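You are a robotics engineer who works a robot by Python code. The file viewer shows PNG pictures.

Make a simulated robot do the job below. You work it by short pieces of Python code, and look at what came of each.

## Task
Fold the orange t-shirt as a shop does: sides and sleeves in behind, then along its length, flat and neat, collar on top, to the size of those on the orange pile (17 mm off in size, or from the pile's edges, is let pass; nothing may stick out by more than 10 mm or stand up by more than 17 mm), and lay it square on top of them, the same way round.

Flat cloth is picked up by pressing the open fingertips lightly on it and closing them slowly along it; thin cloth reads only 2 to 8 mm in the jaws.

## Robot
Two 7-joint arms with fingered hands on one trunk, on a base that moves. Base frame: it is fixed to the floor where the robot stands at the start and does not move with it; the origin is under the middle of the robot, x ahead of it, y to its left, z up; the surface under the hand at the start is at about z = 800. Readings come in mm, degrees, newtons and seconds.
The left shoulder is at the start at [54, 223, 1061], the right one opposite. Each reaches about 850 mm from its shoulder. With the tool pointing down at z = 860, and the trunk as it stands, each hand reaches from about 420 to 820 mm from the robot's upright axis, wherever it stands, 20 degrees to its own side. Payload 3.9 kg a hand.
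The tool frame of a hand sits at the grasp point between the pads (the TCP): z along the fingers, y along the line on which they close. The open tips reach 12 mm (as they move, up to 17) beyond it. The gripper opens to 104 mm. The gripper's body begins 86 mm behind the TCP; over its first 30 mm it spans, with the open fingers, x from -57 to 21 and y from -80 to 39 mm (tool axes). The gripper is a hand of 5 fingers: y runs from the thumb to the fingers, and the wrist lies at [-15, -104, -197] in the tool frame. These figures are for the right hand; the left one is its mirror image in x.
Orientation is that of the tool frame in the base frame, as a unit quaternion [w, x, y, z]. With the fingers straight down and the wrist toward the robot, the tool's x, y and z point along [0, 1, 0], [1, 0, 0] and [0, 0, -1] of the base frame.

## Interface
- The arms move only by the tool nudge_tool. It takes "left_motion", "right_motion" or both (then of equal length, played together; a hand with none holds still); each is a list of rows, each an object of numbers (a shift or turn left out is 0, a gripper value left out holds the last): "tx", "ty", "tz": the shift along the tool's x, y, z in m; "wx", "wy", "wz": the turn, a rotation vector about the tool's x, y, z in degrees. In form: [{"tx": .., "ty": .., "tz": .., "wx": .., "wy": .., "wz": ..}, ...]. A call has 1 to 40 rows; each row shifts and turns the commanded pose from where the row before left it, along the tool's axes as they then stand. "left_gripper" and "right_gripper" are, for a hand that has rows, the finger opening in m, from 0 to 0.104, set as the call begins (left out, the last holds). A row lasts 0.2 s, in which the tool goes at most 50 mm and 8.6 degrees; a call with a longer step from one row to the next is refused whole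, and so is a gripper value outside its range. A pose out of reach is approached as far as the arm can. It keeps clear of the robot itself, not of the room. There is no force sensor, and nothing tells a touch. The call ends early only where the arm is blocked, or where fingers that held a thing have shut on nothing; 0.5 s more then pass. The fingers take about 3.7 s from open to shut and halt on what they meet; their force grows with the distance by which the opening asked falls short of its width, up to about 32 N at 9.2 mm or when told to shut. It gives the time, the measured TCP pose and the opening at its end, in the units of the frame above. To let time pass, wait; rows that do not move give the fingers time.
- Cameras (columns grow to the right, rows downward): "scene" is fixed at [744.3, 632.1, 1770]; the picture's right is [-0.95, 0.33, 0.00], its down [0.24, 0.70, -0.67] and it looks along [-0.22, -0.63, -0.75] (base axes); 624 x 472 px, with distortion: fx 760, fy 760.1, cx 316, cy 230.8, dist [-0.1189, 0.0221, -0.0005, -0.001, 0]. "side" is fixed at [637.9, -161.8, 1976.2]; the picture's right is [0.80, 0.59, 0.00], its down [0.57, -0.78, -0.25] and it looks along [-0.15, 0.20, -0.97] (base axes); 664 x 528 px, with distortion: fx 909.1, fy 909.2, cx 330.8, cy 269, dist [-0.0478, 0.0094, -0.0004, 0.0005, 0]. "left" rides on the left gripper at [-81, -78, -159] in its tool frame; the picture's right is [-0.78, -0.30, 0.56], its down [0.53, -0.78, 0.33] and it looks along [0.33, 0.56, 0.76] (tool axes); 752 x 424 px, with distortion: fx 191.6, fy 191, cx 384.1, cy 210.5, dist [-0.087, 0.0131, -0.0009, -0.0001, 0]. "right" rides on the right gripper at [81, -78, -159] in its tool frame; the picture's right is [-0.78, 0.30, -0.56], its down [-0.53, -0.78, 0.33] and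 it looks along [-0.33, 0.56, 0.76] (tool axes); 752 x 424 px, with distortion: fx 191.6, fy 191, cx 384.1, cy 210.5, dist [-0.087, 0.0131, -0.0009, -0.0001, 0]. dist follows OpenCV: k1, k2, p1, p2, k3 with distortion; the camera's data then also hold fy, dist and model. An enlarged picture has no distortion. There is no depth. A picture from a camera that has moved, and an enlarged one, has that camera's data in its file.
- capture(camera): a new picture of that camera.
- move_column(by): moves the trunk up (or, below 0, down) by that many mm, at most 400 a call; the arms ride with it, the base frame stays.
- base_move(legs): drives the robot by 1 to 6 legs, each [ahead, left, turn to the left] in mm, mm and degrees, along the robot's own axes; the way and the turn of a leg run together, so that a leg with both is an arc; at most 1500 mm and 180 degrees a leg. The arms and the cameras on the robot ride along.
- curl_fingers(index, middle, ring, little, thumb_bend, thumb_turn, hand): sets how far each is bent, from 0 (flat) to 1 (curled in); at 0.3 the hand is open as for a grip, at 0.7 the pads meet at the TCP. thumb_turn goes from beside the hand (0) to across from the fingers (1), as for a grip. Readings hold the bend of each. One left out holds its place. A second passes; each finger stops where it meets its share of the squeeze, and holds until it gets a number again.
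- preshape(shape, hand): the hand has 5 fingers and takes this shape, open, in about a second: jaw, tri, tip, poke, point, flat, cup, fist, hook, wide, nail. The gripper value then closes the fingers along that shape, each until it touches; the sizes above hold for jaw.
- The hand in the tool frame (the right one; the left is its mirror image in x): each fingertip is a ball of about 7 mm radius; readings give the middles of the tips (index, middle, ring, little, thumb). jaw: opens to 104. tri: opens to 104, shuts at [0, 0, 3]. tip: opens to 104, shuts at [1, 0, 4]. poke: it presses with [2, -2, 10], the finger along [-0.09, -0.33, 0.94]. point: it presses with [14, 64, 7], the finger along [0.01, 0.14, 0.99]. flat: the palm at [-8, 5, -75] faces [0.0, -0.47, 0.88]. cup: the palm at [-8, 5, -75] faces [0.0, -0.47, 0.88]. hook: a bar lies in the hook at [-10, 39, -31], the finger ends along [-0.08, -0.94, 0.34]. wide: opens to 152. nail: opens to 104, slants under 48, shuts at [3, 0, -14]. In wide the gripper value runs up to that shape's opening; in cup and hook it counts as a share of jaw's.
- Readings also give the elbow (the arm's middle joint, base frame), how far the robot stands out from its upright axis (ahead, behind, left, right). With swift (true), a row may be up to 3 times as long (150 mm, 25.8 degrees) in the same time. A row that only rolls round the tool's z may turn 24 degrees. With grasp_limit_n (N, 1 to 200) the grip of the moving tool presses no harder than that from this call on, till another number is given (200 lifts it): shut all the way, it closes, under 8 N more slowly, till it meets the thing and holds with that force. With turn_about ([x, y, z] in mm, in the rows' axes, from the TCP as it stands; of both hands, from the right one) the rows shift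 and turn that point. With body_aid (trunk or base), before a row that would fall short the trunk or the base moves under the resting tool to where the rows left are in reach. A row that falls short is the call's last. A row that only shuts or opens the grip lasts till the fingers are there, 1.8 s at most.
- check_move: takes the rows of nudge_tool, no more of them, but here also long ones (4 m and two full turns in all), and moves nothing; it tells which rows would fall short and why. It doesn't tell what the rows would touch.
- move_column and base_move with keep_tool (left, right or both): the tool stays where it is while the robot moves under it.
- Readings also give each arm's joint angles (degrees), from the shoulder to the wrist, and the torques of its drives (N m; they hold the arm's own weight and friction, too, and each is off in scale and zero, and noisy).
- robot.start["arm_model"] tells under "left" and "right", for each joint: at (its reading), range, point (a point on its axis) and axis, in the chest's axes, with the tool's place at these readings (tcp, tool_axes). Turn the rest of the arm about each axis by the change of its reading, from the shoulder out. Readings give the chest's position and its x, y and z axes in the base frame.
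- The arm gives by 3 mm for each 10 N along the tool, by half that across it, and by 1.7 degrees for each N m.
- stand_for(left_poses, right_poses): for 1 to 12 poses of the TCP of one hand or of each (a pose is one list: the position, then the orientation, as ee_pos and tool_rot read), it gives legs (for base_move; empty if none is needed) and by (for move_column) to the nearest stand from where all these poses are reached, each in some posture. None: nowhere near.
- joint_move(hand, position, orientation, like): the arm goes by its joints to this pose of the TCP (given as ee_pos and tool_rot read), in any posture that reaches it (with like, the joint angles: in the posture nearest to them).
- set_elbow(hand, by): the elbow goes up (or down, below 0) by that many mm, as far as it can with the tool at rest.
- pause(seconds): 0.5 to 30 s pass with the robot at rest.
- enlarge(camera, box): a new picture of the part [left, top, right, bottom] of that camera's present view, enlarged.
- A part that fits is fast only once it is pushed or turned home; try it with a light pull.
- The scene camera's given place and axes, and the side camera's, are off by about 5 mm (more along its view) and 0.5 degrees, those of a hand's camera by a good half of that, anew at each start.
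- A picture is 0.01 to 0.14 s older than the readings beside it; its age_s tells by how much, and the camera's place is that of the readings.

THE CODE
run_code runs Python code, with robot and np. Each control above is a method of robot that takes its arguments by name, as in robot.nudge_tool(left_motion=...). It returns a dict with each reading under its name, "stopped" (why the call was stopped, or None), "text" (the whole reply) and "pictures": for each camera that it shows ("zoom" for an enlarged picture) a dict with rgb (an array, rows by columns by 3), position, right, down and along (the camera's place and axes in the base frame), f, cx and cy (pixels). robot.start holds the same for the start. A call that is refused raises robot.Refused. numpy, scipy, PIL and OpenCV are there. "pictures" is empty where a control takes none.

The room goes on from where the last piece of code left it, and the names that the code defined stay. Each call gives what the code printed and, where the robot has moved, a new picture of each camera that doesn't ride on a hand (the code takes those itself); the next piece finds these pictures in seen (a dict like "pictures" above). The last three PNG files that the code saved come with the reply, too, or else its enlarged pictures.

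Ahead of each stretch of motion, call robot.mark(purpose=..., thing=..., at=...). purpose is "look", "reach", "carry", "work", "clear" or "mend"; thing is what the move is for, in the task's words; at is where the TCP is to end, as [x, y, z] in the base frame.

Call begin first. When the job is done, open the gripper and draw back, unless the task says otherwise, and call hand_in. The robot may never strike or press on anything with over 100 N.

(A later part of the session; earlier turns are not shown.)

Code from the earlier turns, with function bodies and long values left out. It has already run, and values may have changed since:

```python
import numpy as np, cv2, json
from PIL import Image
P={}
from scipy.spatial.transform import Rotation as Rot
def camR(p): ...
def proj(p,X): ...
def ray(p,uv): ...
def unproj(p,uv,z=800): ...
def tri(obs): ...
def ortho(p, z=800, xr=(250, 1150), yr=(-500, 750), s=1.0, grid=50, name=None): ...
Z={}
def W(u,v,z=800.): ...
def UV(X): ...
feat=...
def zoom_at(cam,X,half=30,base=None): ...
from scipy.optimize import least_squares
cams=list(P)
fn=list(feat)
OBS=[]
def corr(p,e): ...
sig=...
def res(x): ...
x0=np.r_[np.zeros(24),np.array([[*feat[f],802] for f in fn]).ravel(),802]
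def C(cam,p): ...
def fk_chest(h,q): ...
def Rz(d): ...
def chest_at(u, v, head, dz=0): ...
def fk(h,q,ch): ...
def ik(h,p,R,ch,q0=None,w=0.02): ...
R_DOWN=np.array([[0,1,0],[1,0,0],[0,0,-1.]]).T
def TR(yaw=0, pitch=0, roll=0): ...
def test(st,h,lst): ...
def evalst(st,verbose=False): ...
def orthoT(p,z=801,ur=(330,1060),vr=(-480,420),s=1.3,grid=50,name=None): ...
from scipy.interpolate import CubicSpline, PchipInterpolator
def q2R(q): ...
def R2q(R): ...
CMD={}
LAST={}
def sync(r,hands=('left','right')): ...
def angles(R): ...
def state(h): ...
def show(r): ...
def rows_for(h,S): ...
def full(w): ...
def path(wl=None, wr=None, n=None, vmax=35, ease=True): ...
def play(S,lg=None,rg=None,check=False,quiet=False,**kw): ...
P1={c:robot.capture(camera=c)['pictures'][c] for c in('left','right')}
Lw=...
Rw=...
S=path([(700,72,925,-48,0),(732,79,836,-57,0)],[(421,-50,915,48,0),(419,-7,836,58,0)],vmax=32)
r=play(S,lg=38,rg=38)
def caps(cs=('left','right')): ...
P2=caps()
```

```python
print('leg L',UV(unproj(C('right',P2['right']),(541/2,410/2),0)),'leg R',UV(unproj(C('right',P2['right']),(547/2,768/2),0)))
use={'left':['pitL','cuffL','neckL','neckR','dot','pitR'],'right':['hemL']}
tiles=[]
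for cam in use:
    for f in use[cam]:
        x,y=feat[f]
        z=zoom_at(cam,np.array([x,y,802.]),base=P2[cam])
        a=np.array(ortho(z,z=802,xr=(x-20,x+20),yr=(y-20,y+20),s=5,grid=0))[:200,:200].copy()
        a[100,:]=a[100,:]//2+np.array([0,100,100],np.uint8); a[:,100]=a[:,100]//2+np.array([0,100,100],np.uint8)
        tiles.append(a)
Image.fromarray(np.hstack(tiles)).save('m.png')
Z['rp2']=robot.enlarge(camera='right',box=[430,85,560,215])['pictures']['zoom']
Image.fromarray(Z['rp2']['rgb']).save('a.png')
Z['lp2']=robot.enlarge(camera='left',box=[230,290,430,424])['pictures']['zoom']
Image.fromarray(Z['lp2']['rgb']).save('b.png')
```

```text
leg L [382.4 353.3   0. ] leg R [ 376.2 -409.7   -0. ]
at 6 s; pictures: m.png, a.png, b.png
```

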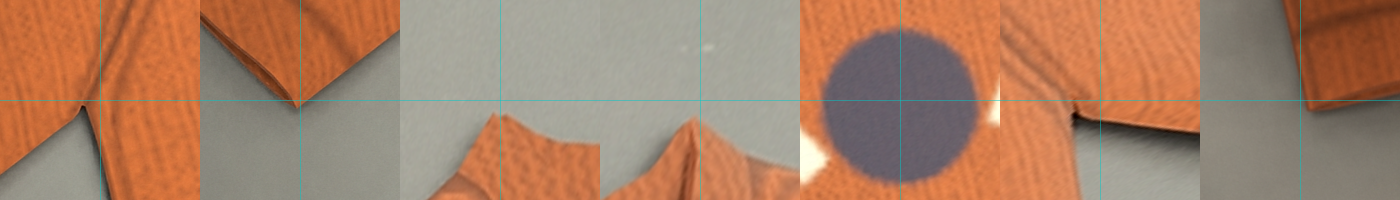

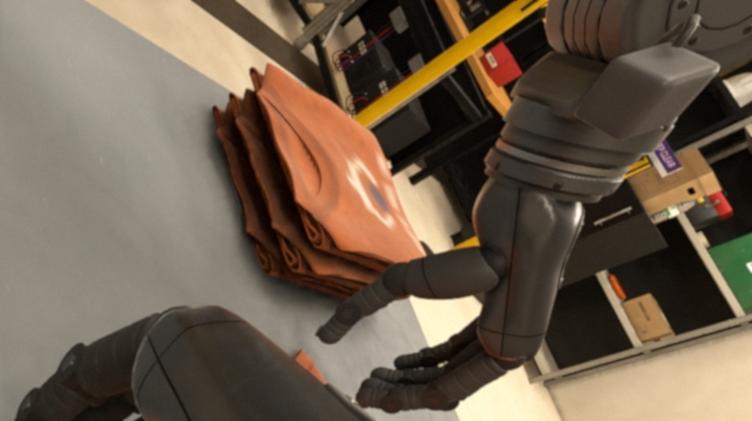

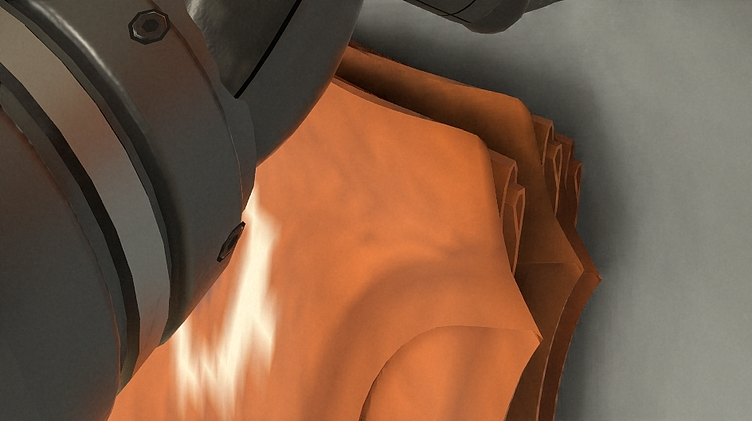

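```python
VIEWS=[(c,P[c],f,n) for c,f,n in OBS]
for c,f,(a,b) in [('left','pitL',(83,104)),('left','cuffL',(98,109)),('left','neckL',(97,113)),('left','neckR',(94,118)),('left','dot',(100,106)),('left','pitR',(77,114)),('right','hemL',(107,110))]:
    X=np.array([feat[f][0]+20-b/5,feat[f][1]+20-a/5,802.]); d=camR(P2[c])@(X-P2[c]['position']); VIEWS.append((c,P2[c],f,d[:2]/d[2]))
def res(x):
    E=dict(zip(cams,x[:24].reshape(4,6))); pts=x[24:-1].reshape(-1,3); z0=x[-1]; r=[]
    for c in cams: r+=list(E[c]/sig[c])
    for c,p,f,n in VIEWS:
        Q=corr(p,E[c]); d=camR(Q)@(pts[fn.index(f)]-Q['position']); r+=list((d[:2]/d[2]-n)*d[2]/0.7)
    r+=list((pts[:,2]-z0)/1.0)
    return np.array(r)
s=least_squares(res,x0); E0=dict(zip(cams,s.x[:24].reshape(4,6)))
cov=np.linalg.inv(s.jac.T@s.jac)
print('z',s.x[-1],np.sqrt(cov[-1,-1]),'cost',s.cost)
for c in cams: print(c,np.round(E0[c],2).tolist())
F0={f:p for f,p in zip(fn,s.x[24:-1].reshape(-1,3))}
for f in fn: print(f,np.round(UV(F0[f]),1))
lp2=C('left',Z['lp2']); rp2=C('right',Z['rp2']); sp=C('side',Z['side_pile']); lp=C('left',Z['left_pile']); rp=C('right',Z['right_pile'])
X,e=tri([(sp,(367,264)),(lp,(391,286)),(lp2,(541,338)),(rp2,(298,206))]); print('top neck R',UV(X),e)
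X,e=tri([(sp,(429,96)),(rp2,(256,92))]); print('top neck L',UV(X),e)
X,e=tri([(sp,(497,45)),(rp2,(268,65))]); print('top sh L',UV(X),e)
X,e=tri([(sp,(393,345)),(rp,(348,49)),(lp2,(480,136)),(rp2,(338,247))]); print('top sh R',UV(X),e)
```

```text
z 801.481612873179 1.6376967793332353 cost 14.505285048999474
scene [0.9, -0.4, 5.18, 0.08, -0.06, 0.04]
side [-0.11, 0.02, -2.15, -0.02, 0.05, -0.34]
left [0.58, -1.89, 0.12, -0.1, 0.08, -0.03]
right [0.15, -0.26, 0.85, -0.09, -0.1, 0.16]
hemL [399.4  11.8 801.2]
hemR [ 400.2 -320.8  801.1]
pitL [662.3  14.8 801. ]
cuffL [646.5  48.7 802. ]
tipL [736.3 106.4 801.4]
neckL [ 850.9 -100.3  800.7]
neckR [ 851.  -207.9  801.2]
tipR [ 736.3 -414.2  802. ]
cuffR [ 647.5 -359.   801.9]
pitR [ 662.5 -322.3  801.5]
dot [ 678.6 -154.2  802.2]
top neck R [700.2 198.5 848.7] [array([-1. ,  2.1]), array([ 0. , -2.7]), array([-0.1, -8.2]), array([-2., -5.])]
top neck L [699.1 299.9 849. ] [array([-0.2, -1. ]), array([0. , 0.6])]
top sh L [722.5 335.1 856. ] [array([0.4, 2.5]), array([-0.4, -1.9])]
top sh R [726.4 161.  855.5] [array([1.2, 0.7]), array([-2.1,  0.6]), array([1.6, 2.3]), array([1.3, 0.4])]
at 6 s; pictures: none, as the robot has not moved
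```

```python
S=path([(732.5,75.5,808.5,-57,0)],[(421,-9,808.5,58,0)],n=6)
r=play(S)
def handzoom(name='hz.png',box=(320,170,480,320),boxr=(310,170,470,320)):
    a=robot.enlarge(camera='left',box=list(box))['pictures']['zoom']; b=robot.enlarge(camera='right',box=list(boxr))['pictures']['zoom']
    Image.fromarray(np.hstack([a['rgb'],b['rgb']])).save(name); return a,b
_=handzoom()
```

```text
t 7.9 stopped None
left uv [732.5  74.7 812.6] ang [-57.    0.5   0. ] dcmd [ 0.  -0.8  4.1] w 37.6
   q [ 80.7  48.3 -68.7  71.3  92.6 -59.2 -27.6] tq [12.24, 1.12, 4.96, 1.98, 0.12, 0.46, 0.08] elb [423.7 321.8 998. ]
   tips [[-5.4, 24.8, 4.1], [10.9, 25.5, 3.8], [26.8, 27.1, 0.6], [42.1, 28.4, -11.4], [1.0, -25.8, 3.3]] bend [0.56, 0.56, 0.55, 0.55, 0.55, 1.0]
right uv [421.   -8.9 813.1] ang [57.7  0.1  0. ] dcmd [-0.   0.1  4.6] w 38.0
   q [  88.7   12.1  -90.5  114.4 -121.1   60.5 -143.4] tq [7.44, -0.41, 4.35, 0.23, -0.31, -0.03, -0.23] elb [ 351.1 -408.  1006. ]
   tips [[5.7, 25.6, 3.3], [-10.8, 26.5, 4.9], [-27.4, 26.6, 0.0], [-42.5, 29.2, -11.4], [0.1, -27.5, 2.8]] bend [0.55, 0.55, 0.55, 0.55, 0.56, 1.0]
at 8 s; pictures: scene, side, hz.png
```

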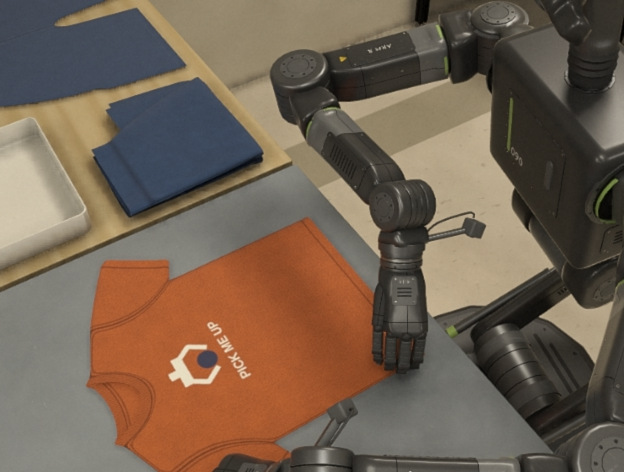

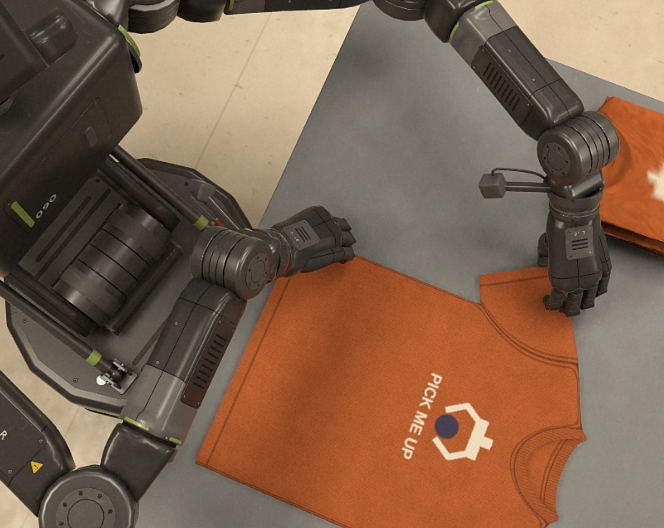

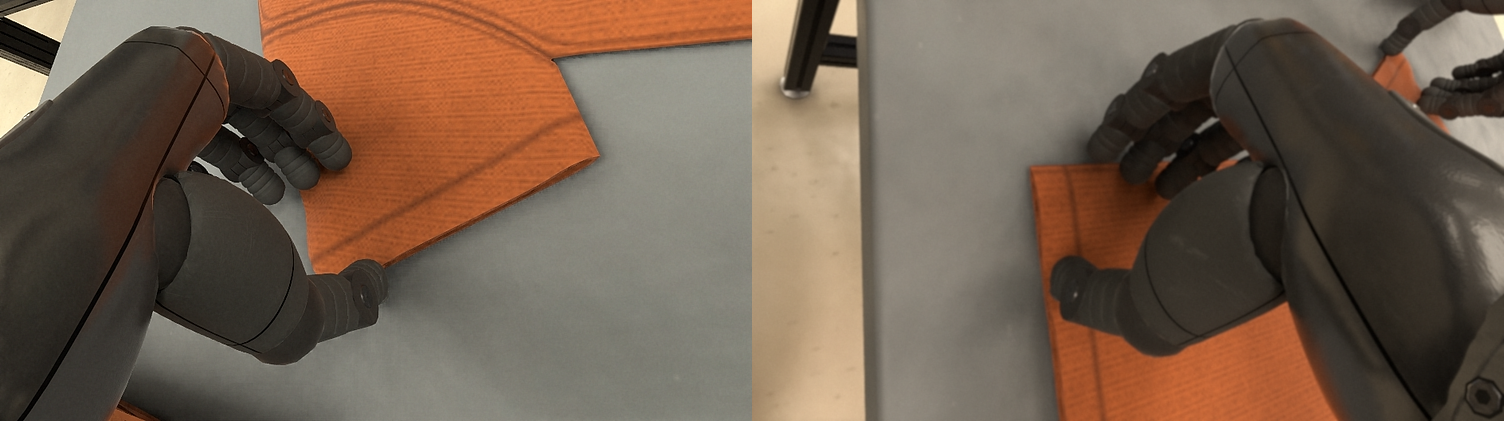

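```python
S=path([(732.5,75.5,809.3,-57,0)],[(421,-9,809.5,58,0)],n=9)
r=play(S,lg=0,rg=0)
_=handzoom()
```

```text
t 12.2 stopped None
left uv [732.3  74.8 813.8] ang [-57.    0.4  -0. ] dcmd [-0.2 -0.7  4.5] w 0.0
   q [ 80.9  48.3 -68.6  71.4  92.5 -59.5 -27.5] tq [13.08, 1.76, 4.79, 2.57, 0.05, 0.31, 0.14] elb [423.7 321.8 998. ]
   tips [[-6.2, 6.2, 5.0], [11.0, 4.4, 3.9], [27.4, -1.3, 1.2], [42.9, 1.2, -11.8], [0.5, -7.4, 3.2]] bend [0.68, 0.71, 0.72, 0.72, 0.7, 1.0]
right uv [421.4  -9.3 813.3] ang [57.7  0.1  0. ] dcmd [ 0.4 -0.3  3.8] w 0.0
   q [  88.8   12.2  -90.5  114.5 -121.1   60.4 -143.4] tq [7.64, 0.06, 5.07, 1.09, -0.41, -0.22, -0.12] elb [ 350.9 -408.9 1006. ]
   tips [[7.1, 2.0, 3.5], [-7.8, 3.5, 4.1], [-27.4, 0.1, -0.4], [-42.3, 2.7, -12.3], [-1.3, -11.2, 2.9]] bend [0.7, 0.71, 0.72, 0.72, 0.68, 1.0]
at 14 s; pictures: scene, side, hz.png
```

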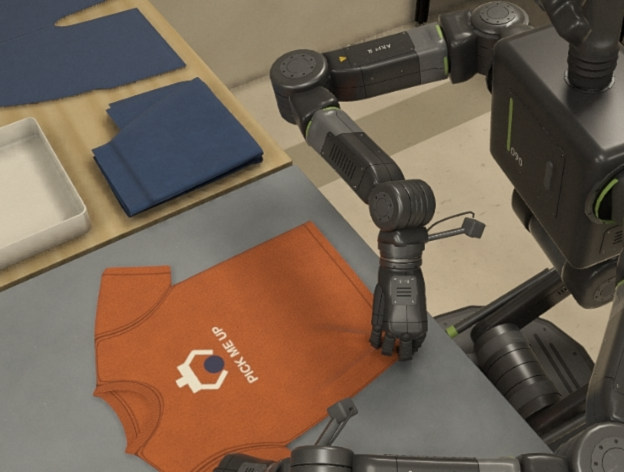

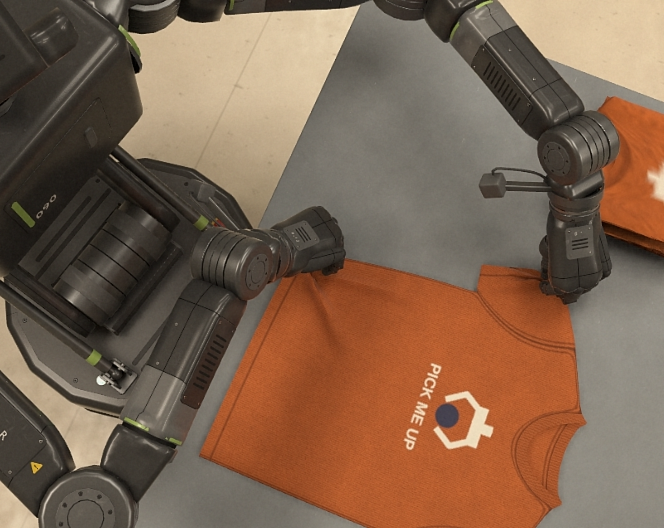

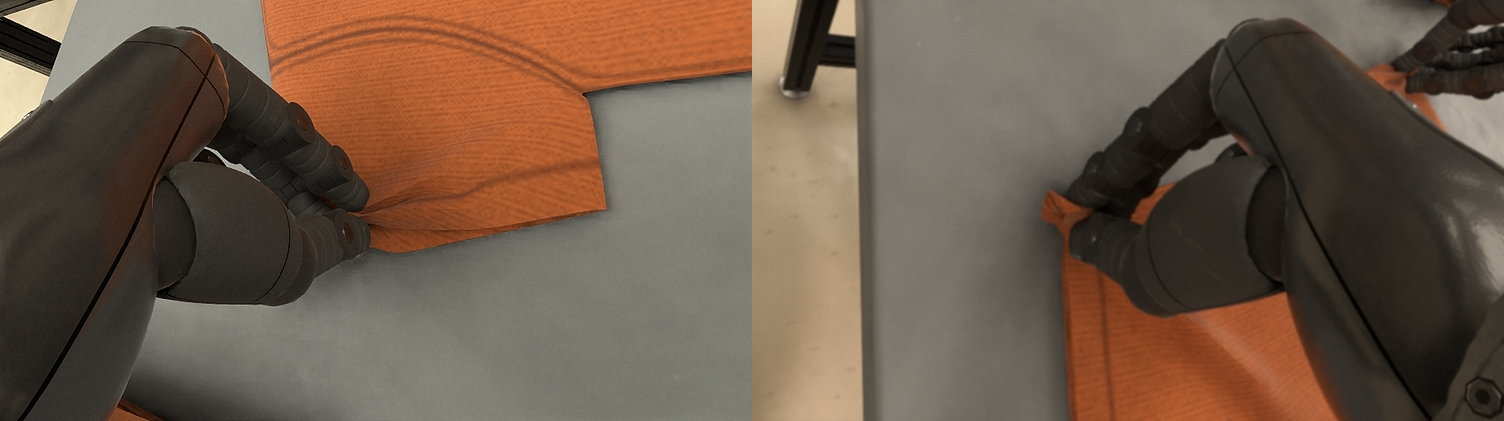

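```python
robot.mark(purpose='work',thing='orange t-shirt, turn it over',at=W(732,130,1300).round().tolist())
S=path([(732,78,850,-57,0),(732,85,930,-57,8)],[(422,-2,835,58,0),(422,40,875,55,5)],vmax=22)
r=play(S)
_=handzoom()
```

```text
t 16.3 stopped None
left uv [732.   85.  931.7] ang [-57.1   8.1  -0.2] dcmd [ 0.  -0.   1.7] w 0.0
   q [ 88.9  53.  -63.5  75.5  98.  -65.1 -25.9] tq [14.05, 1.2, 7.07, 2.38, 0.37, 0.77, 0.1] elb [ 415.3  343.2 1034. ]
   tips [[-6.2, 6.2, 5.0], [7.8, 5.5, 4.3], [27.4, -1.3, 1.2], [42.9, 1.2, -11.8], [-1.0, -8.8, 4.1]] bend [0.68, 0.7, 0.72, 0.72, 0.7, 1.0]
right uv [422.3  39.5 876.1] ang [54.8  5.2  0.2] dcmd [ 0.3 -0.5  1.1] w 0.0
   q [  93.5    5.2  -85.   113.6 -121.7   64.3 -134.8] tq [8.13, -0.51, 6.7, 1.06, -0.71, -0.67, 0.03] elb [ 367.8 -371.8 1033. ]
   tips [[6.7, 0.6, 3.7], [-7.8, 3.5, 4.1], [-27.4, 0.1, -0.4], [-42.3, 2.7, -12.3], [-2.2, -9.7, 3.1]] bend [0.7, 0.71, 0.72, 0.72, 0.68, 1.0]
at 18 s; pictures: scene, side, hz.png
```

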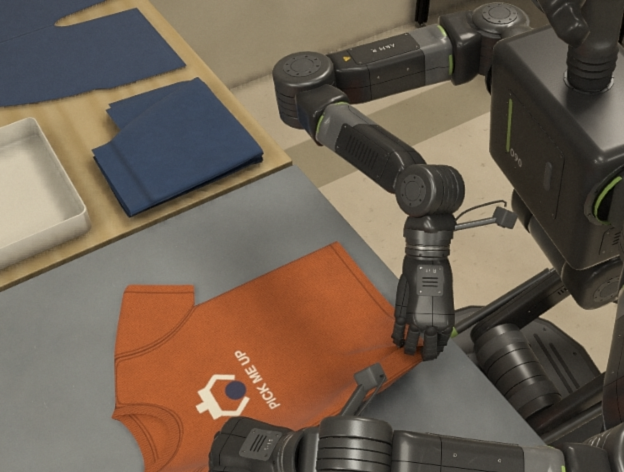

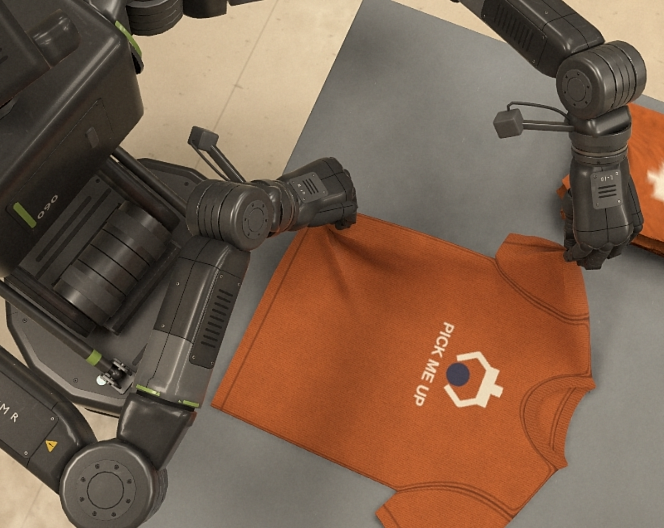

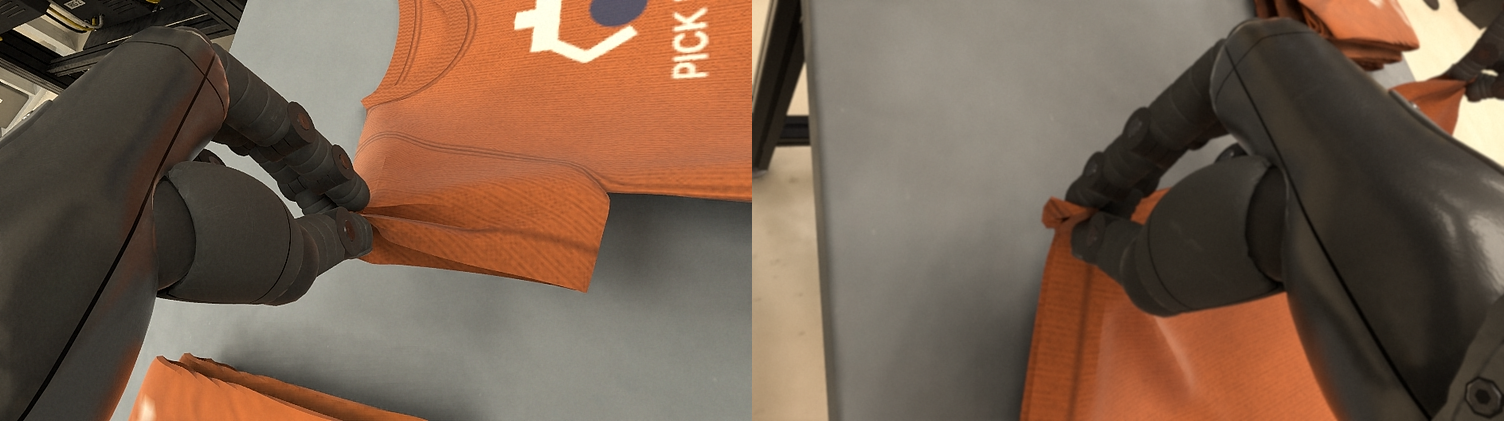

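```python
Z['rp3']=robot.enlarge(camera='right',box=[400,110,500,210])['pictures']['zoom']
Z['lp3']=robot.enlarge(camera='left',box=[230,270,430,424])['pictures']['zoom']
S=path([(732,98,1080,-57,22),(732,105,1312,-57,40)],[(423,92,1000,50,16),(423,105,1226,45,30)],vmax=30)
r=play(S)
P3=caps()
for c in P3: Image.fromarray(P3[c]['rgb']).resize((1504,848),Image.LANCZOS).save(c+'.png')
```

```text
t 22.7 stopped None
left uv [ 731.3  104.7 1313.7] ang [-57.3  40.1   0.2] dcmd [-0.7 -0.3  1.7] w 0.0
   q [121.4  40.6 -47.4  44.1 104.3 -77.5 -30.6] tq [14.32, -3.65, 3.18, 3.34, 0.61, 1.16, 0.18] elb [ 426.6  290.3 1174. ]
   tips [[-6.0, 6.9, 5.0], [7.8, 5.5, 4.3], [27.4, -1.3, 1.2], [42.9, 1.2, -11.8], [-1.0, -8.8, 4.1]] bend [0.68, 0.7, 0.72, 0.72, 0.7, 1.0]
right uv [ 423.   105.  1226.8] ang [45.3 29.9 -0.2] dcmd [ 0.  -0.   0.8] w 0.0
   q [ 133.1   -0.3  -65.7   96.5 -105.4   63.7 -122.8] tq [6.62, 2.91, 6.15, -3.97, -1.01, -0.54, 0.04] elb [ 315.3 -328.7 1253. ]
   tips [[6.7, 0.6, 3.7], [-7.8, 3.5, 4.1], [-27.4, 0.1, -0.4], [-42.3, 2.7, -12.3], [-2.2, -9.7, 3.1]] bend [0.7, 0.71, 0.72, 0.72, 0.69, 1.0]
at 24 s; pictures: scene, side, left.png, right.png
```

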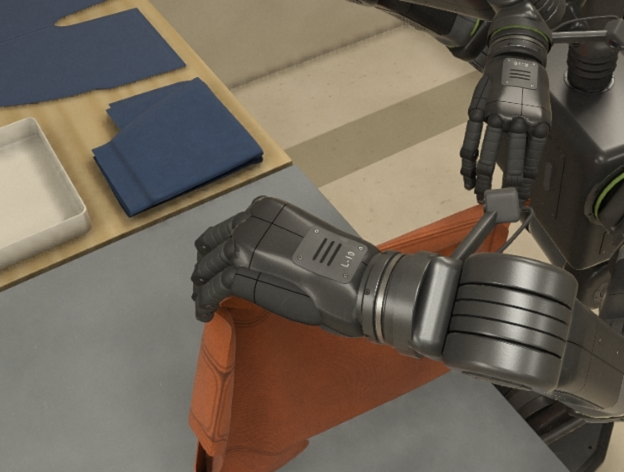

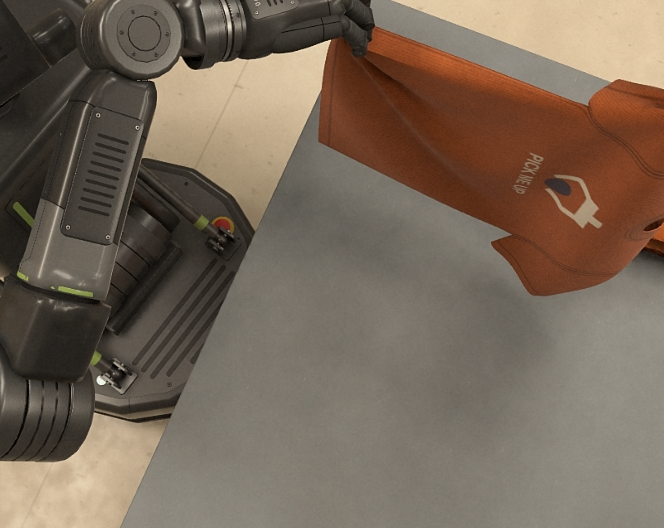

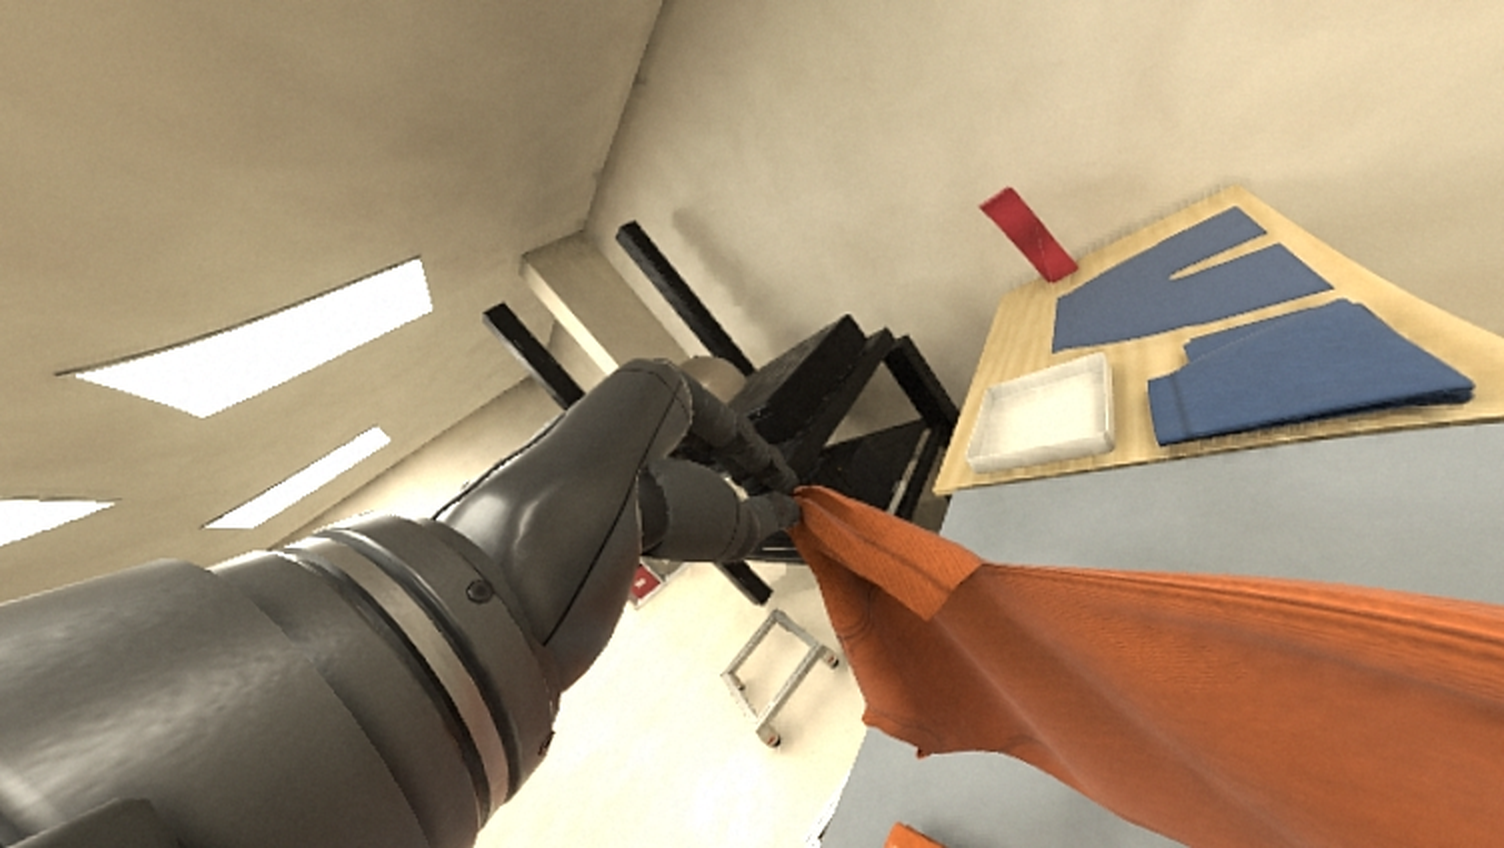

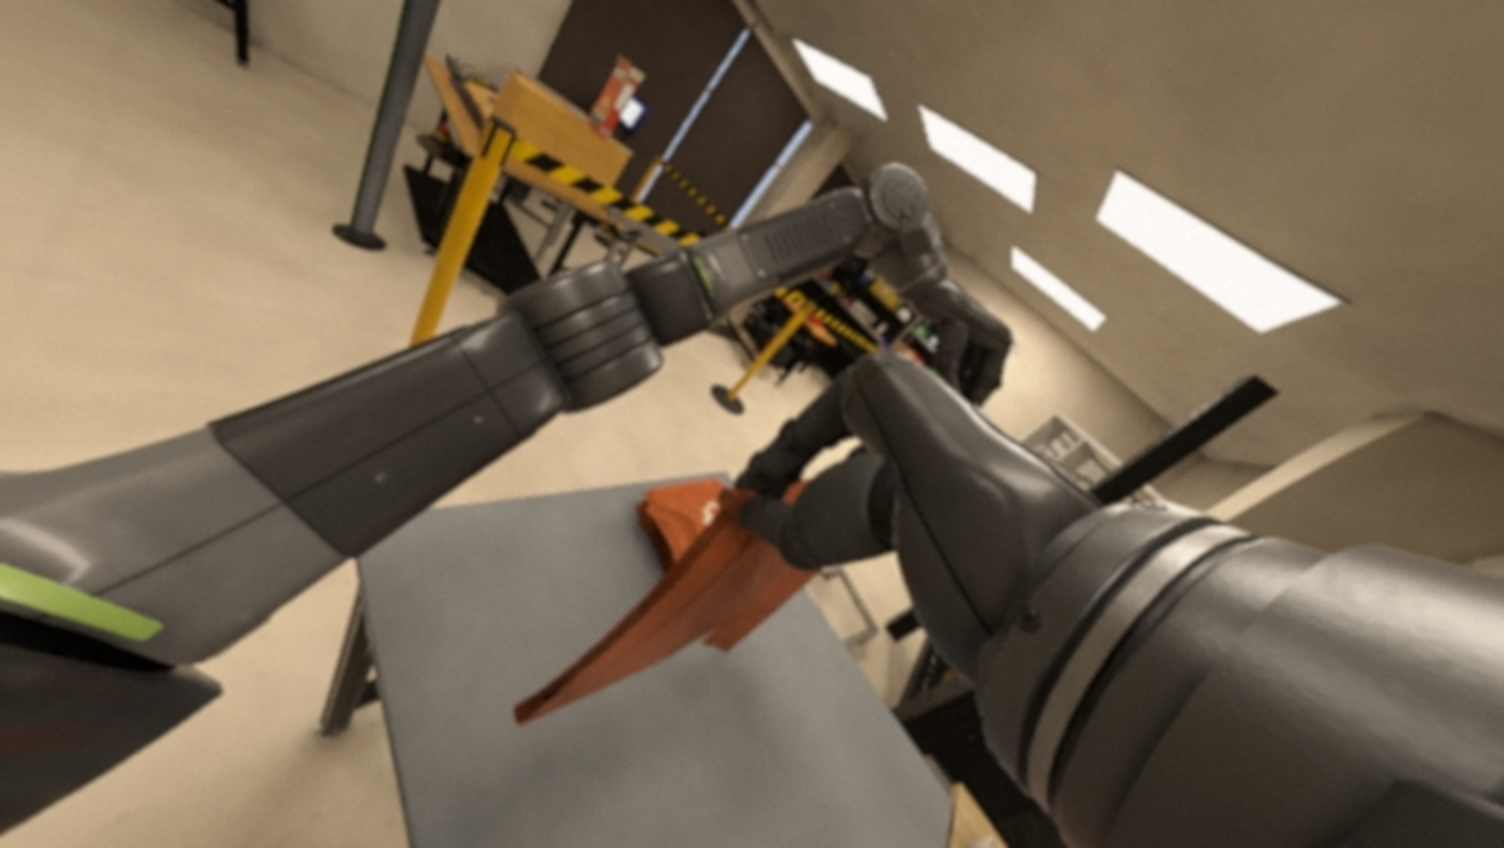

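```python
sd=C('side',seen['side']); sc=C('scene',seen['scene']); rr=C('right',P3['right']); ll=C('left',P3['left'])
for nme,o in [('hem',[(sd,(320,142)),(rr,(519/2,722/2))]),('cuff',[(sd,(491,245)),(rr,(706/2,641/2)),(sc,(309,443))]),('tip',[(sd,(532,294)),(rr,(727/2,650/2))]),('neck up',[(sc,(197,441)),(ll,(866/2,720/2))])]:
    X,e=tri(o); print(nme,UV(X),e)
a=robot.enlarge(camera='side',box=[464,150,664,310])['pictures']['zoom']; Image.fromarray(a['rgb']).save('a.png')
Z['rp4']=robot.enlarge(camera='right',box=[300,220,430,340])['pictures']['zoom']; Image.fromarray(Z['rp4']['rgb']).save('b.png')
Image.fromarray(np.vstack([Z['rp3']['rgb'],Z['lp3']['rgb']])).save('c.png')
```

```text
hem [398.7  95.6 929. ] [array([ 0.3, -0.3]), array([-0.1,  0.4])]
cuff [643.7  71.7 883.6] [array([ 1.8, -2.3]), array([-0.8,  0.9]), array([-1.8, -1.4])]
tip [717.8  45.  833. ] [array([ 0.6, -0.6]), array([0. , 0.4])]
neck up [ 788.4  131.7 1129.9] [array([6.9, 7.5]), array([-0.5, -7.4])]
at 29 s; pictures: a.png, b.png, c.png
```

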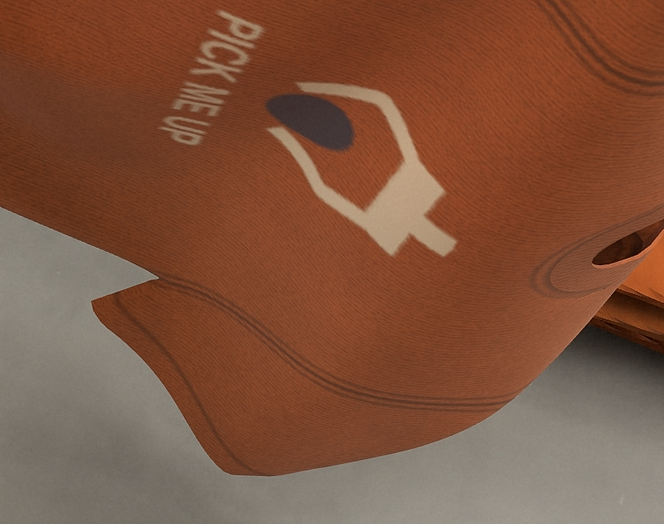

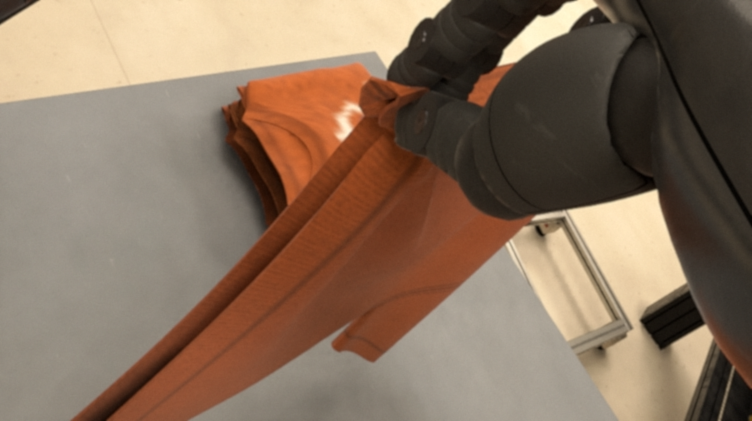

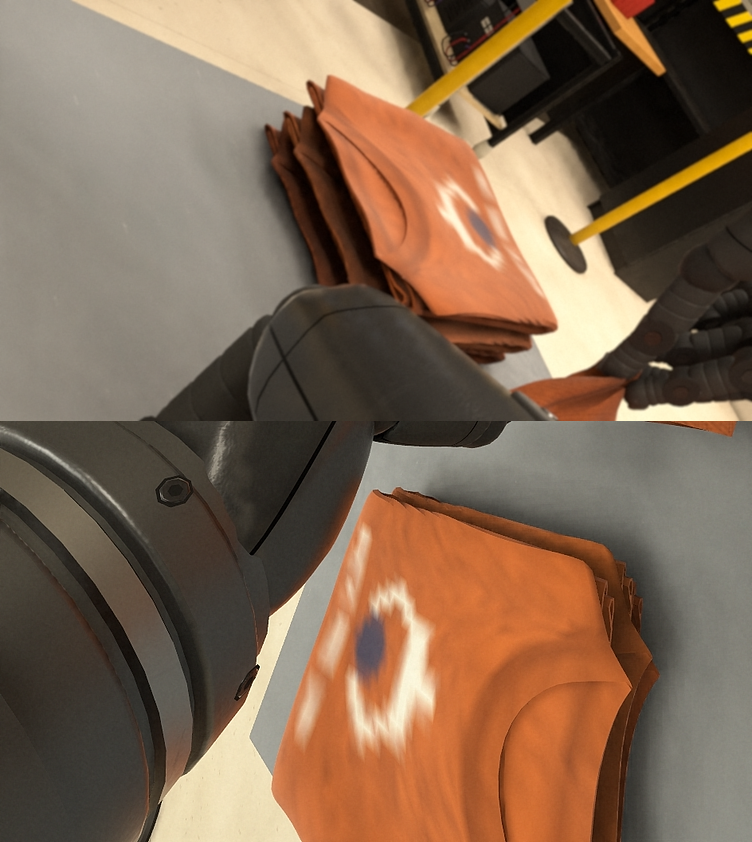

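```python
robot.mark(purpose='work',thing='orange t-shirt, lay it down on its front',at=W(732,-250,975).round().tolist())
S=path([(732,165,1292,-57,40),(732,140,1272,-58,39),(732,20,1264,-60,38)],[(423,165,1206,45,30),(423,140,1186,45,29),(423,20,1178,45,28)],vmax=20)
r=play(S)
P4=caps()
sd=C('side',seen['side'])
a=robot.enlarge(camera='side',box=[414,170,664,370])['pictures']['zoom']; Image.fromarray(a['rgb']).save('a.png')
b=robot.enlarge(camera='right',box=[240,200,430,380])['pictures']['zoom']; Image.fromarray(b['rgb']).save('b.png')
```

```text
t 32.6 stopped None
left uv [ 730.8   20.5 1266.5] ang [-59.8  38.1  -0.5] dcmd [-1.2  0.5  2.5] w 0.0
   q [113.4  39.1 -49.1  57.  104.  -69.6 -23.7] tq [15.22, -2.62, 4.46, 2.74, 0.44, 1.22, 0.11] elb [ 443.5  279.1 1141. ]
   tips [[-6.0, 6.9, 5.0], [7.8, 5.5, 4.3], [27.4, -1.3, 1.2], [42.9, 1.2, -11.8], [-1.1, -6.9, 3.7]] bend [0.67, 0.7, 0.72, 0.72, 0.7, 1.0]
right uv [ 422.2   20.2 1178.7] ang [45.3 27.8 -0.1] dcmd [-0.8  0.2  0.7] w 0.0
   q [ 141.8   18.1  -82.6  112.1  -96.3   47.  -119.7] tq [6.35, 1.31, 5.25, -6.15, -0.8, -0.5, -0.1] elb [ 257.7 -421.  1280. ]
   tips [[6.7, 0.6, 3.7], [-7.8, 3.5, 4.1], [-27.4, 0.1, -0.4], [-42.3, 2.7, -12.3], [-2.2, -9.7, 3.1]] bend [0.71, 0.71, 0.72, 0.72, 0.69, 1.0]
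at 35 s; pictures: scene, side, a.png, b.png
```

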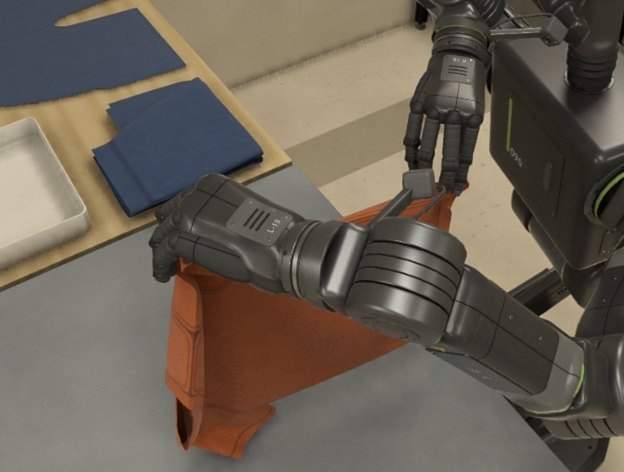

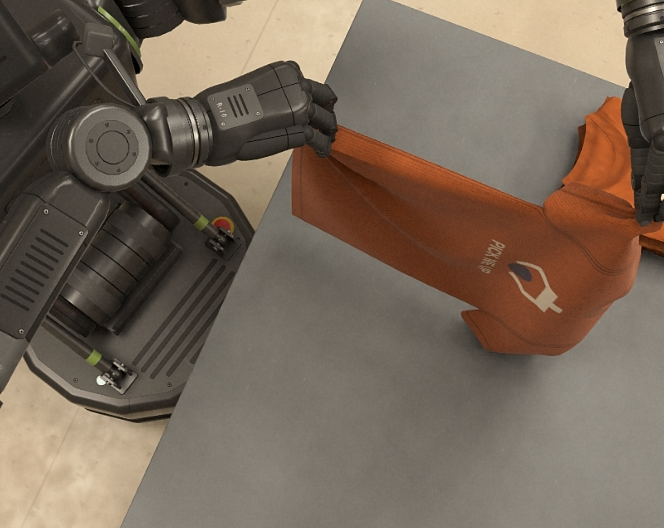

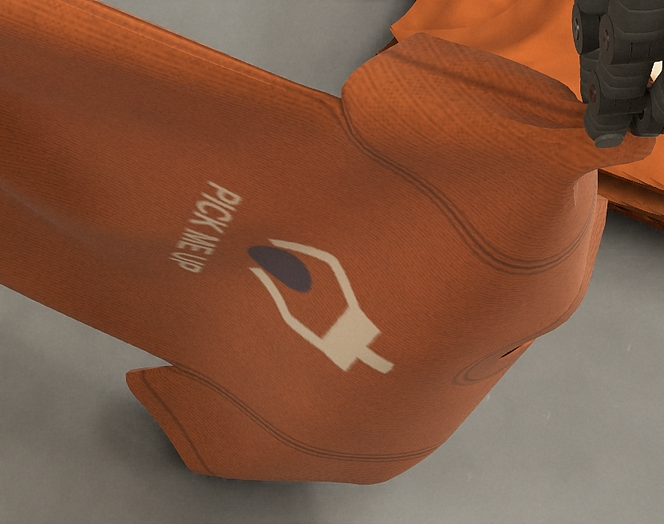

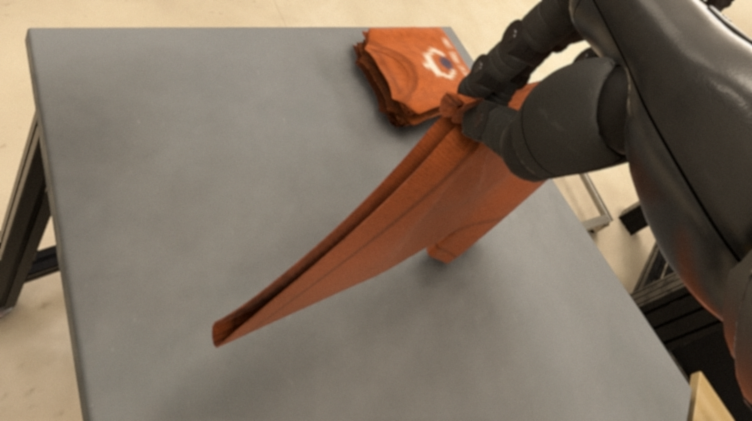

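```python
sc=C('scene',seen['scene']); A_=C('side',a); B_=C('right',b)
c=robot.enlarge(camera='scene',box=[150,350,310,472])['pictures']['zoom']; Image.fromarray(c['rgb']).save('c.png')
for nme,o in [('hem',[(sd,(292,213)),(B_,(216,346))]),('cuff',[(A_,(127,374)),(sc,(275,408)),(B_,(426,250))]),('tip',[(A_,(190,470)),(sc,(240,458))])]:
    X,e=tri(o); print(nme,UV(X),e)
```

```text
hem [396.   11.8 882.6] [array([ 0.9, -1.1]), array([-0.5,  3.1])]
cuff [641.6 -14.4 833. ] [array([ 0.6, -2.2]), array([0.6, 0.6]), array([1.1, 1.4])]
tip [698.8 -24.7 723.8] [array([2.7, 2.4]), array([ 1.3, -0.3])]
at 39 s; pictures: c.png
```

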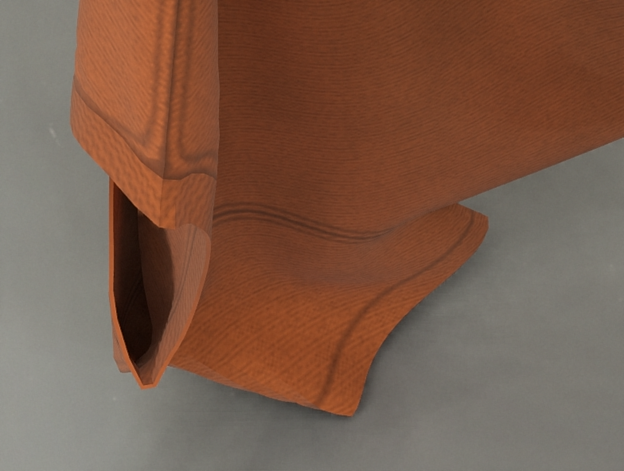

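```python
print(UV(unproj(C('scene',c),(353,414),802)))
Lw=[(732,-50,1200,-62,35),(732,-180,1075,-64,30),(732,-290,972,-66,25)]
Rw=[(423,-50,1114,42,24),(423,-180,989,36,15),(423,-290,886,30,5)]
S=path(Lw,Rw,vmax=24)
r=play(S,check=True)
if 'every row is in reach' in r['text']:
    r=play(S)
    P5=caps()
    orthoT(C('scene',robot.capture(camera='scene')['pictures']['scene']),name='o1.png')
    orthoT(C('side',robot.capture(camera='side')['pictures']['side']),name='o2.png')
    Image.fromarray(np.vstack([P5['left']['rgb'],P5['right']['rgb']])).resize((1128,1272),Image.LANCZOS).save('h.png')
```

```text
[712.8  10.5 802. ]
every row is in reach
left fingertips at the last pose, as now bent (base frame): [[779.0, -126.0, 973.0], [789.0, -116.0, 972.0], [800.0, -99.0, 973.0], [810.0, -86.0, 986.0], [775.0, -112.0, 968.0]]
right fingertips at the last pose, as now bent (base frame): [[474.0, -180.0, 883.0], [486.0, -190.0, 883.0], [497.0, -206.0, 887.0], [507.0, -216.0, 899.0], [472.0, -194.0, 883.0]]
t 49.0 stopped None
left uv [ 732.  -289.6  974. ] ang [-66.2  25.3   0.1] dcmd [0.  0.4 2. ] w 0.0
   q [ 93.8   9.2 -66.7  52.2  88.8 -43.9 -18.7] tq [18.71, -0.97, 5.66, 3.28, 0.21, 1.14, 0.11] elb [ 478.7  105.5 1041. ]
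   tips [[-6.0, 6.9, 5.0], [7.8, 5.5, 4.3], [27.4, -1.3, 1.2], [42.9, 1.2, -11.8], [-1.1, -6.9, 3.7]] bend [0.67, 0.7, 0.72, 0.72, 0.7, 1.0]
right uv [ 422.7 -290.   887.2] ang [30.   5.3 -0.1] dcmd [-0.3  0.   1.2] w 0.0
   q [ 120.1   63.3 -110.8  134.8 -109.1   45.8 -142.4] tq [5.71, -1.39, 5.74, -1.03, -0.39, -0.65, -0.08] elb [ 138.5 -600.5 1114. ]
   tips [[6.7, 0.6, 3.7], [-7.8, 3.5, 4.1], [-27.4, 0.1, -0.4], [-42.3, 2.7, -12.3], [-2.2, -9.7, 3.1]] bend [0.71, 0.71, 0.72, 0.72, 0.69, 1.0]
at 50 s; pictures: scene, side, o1.png, o2.png, h.png
```

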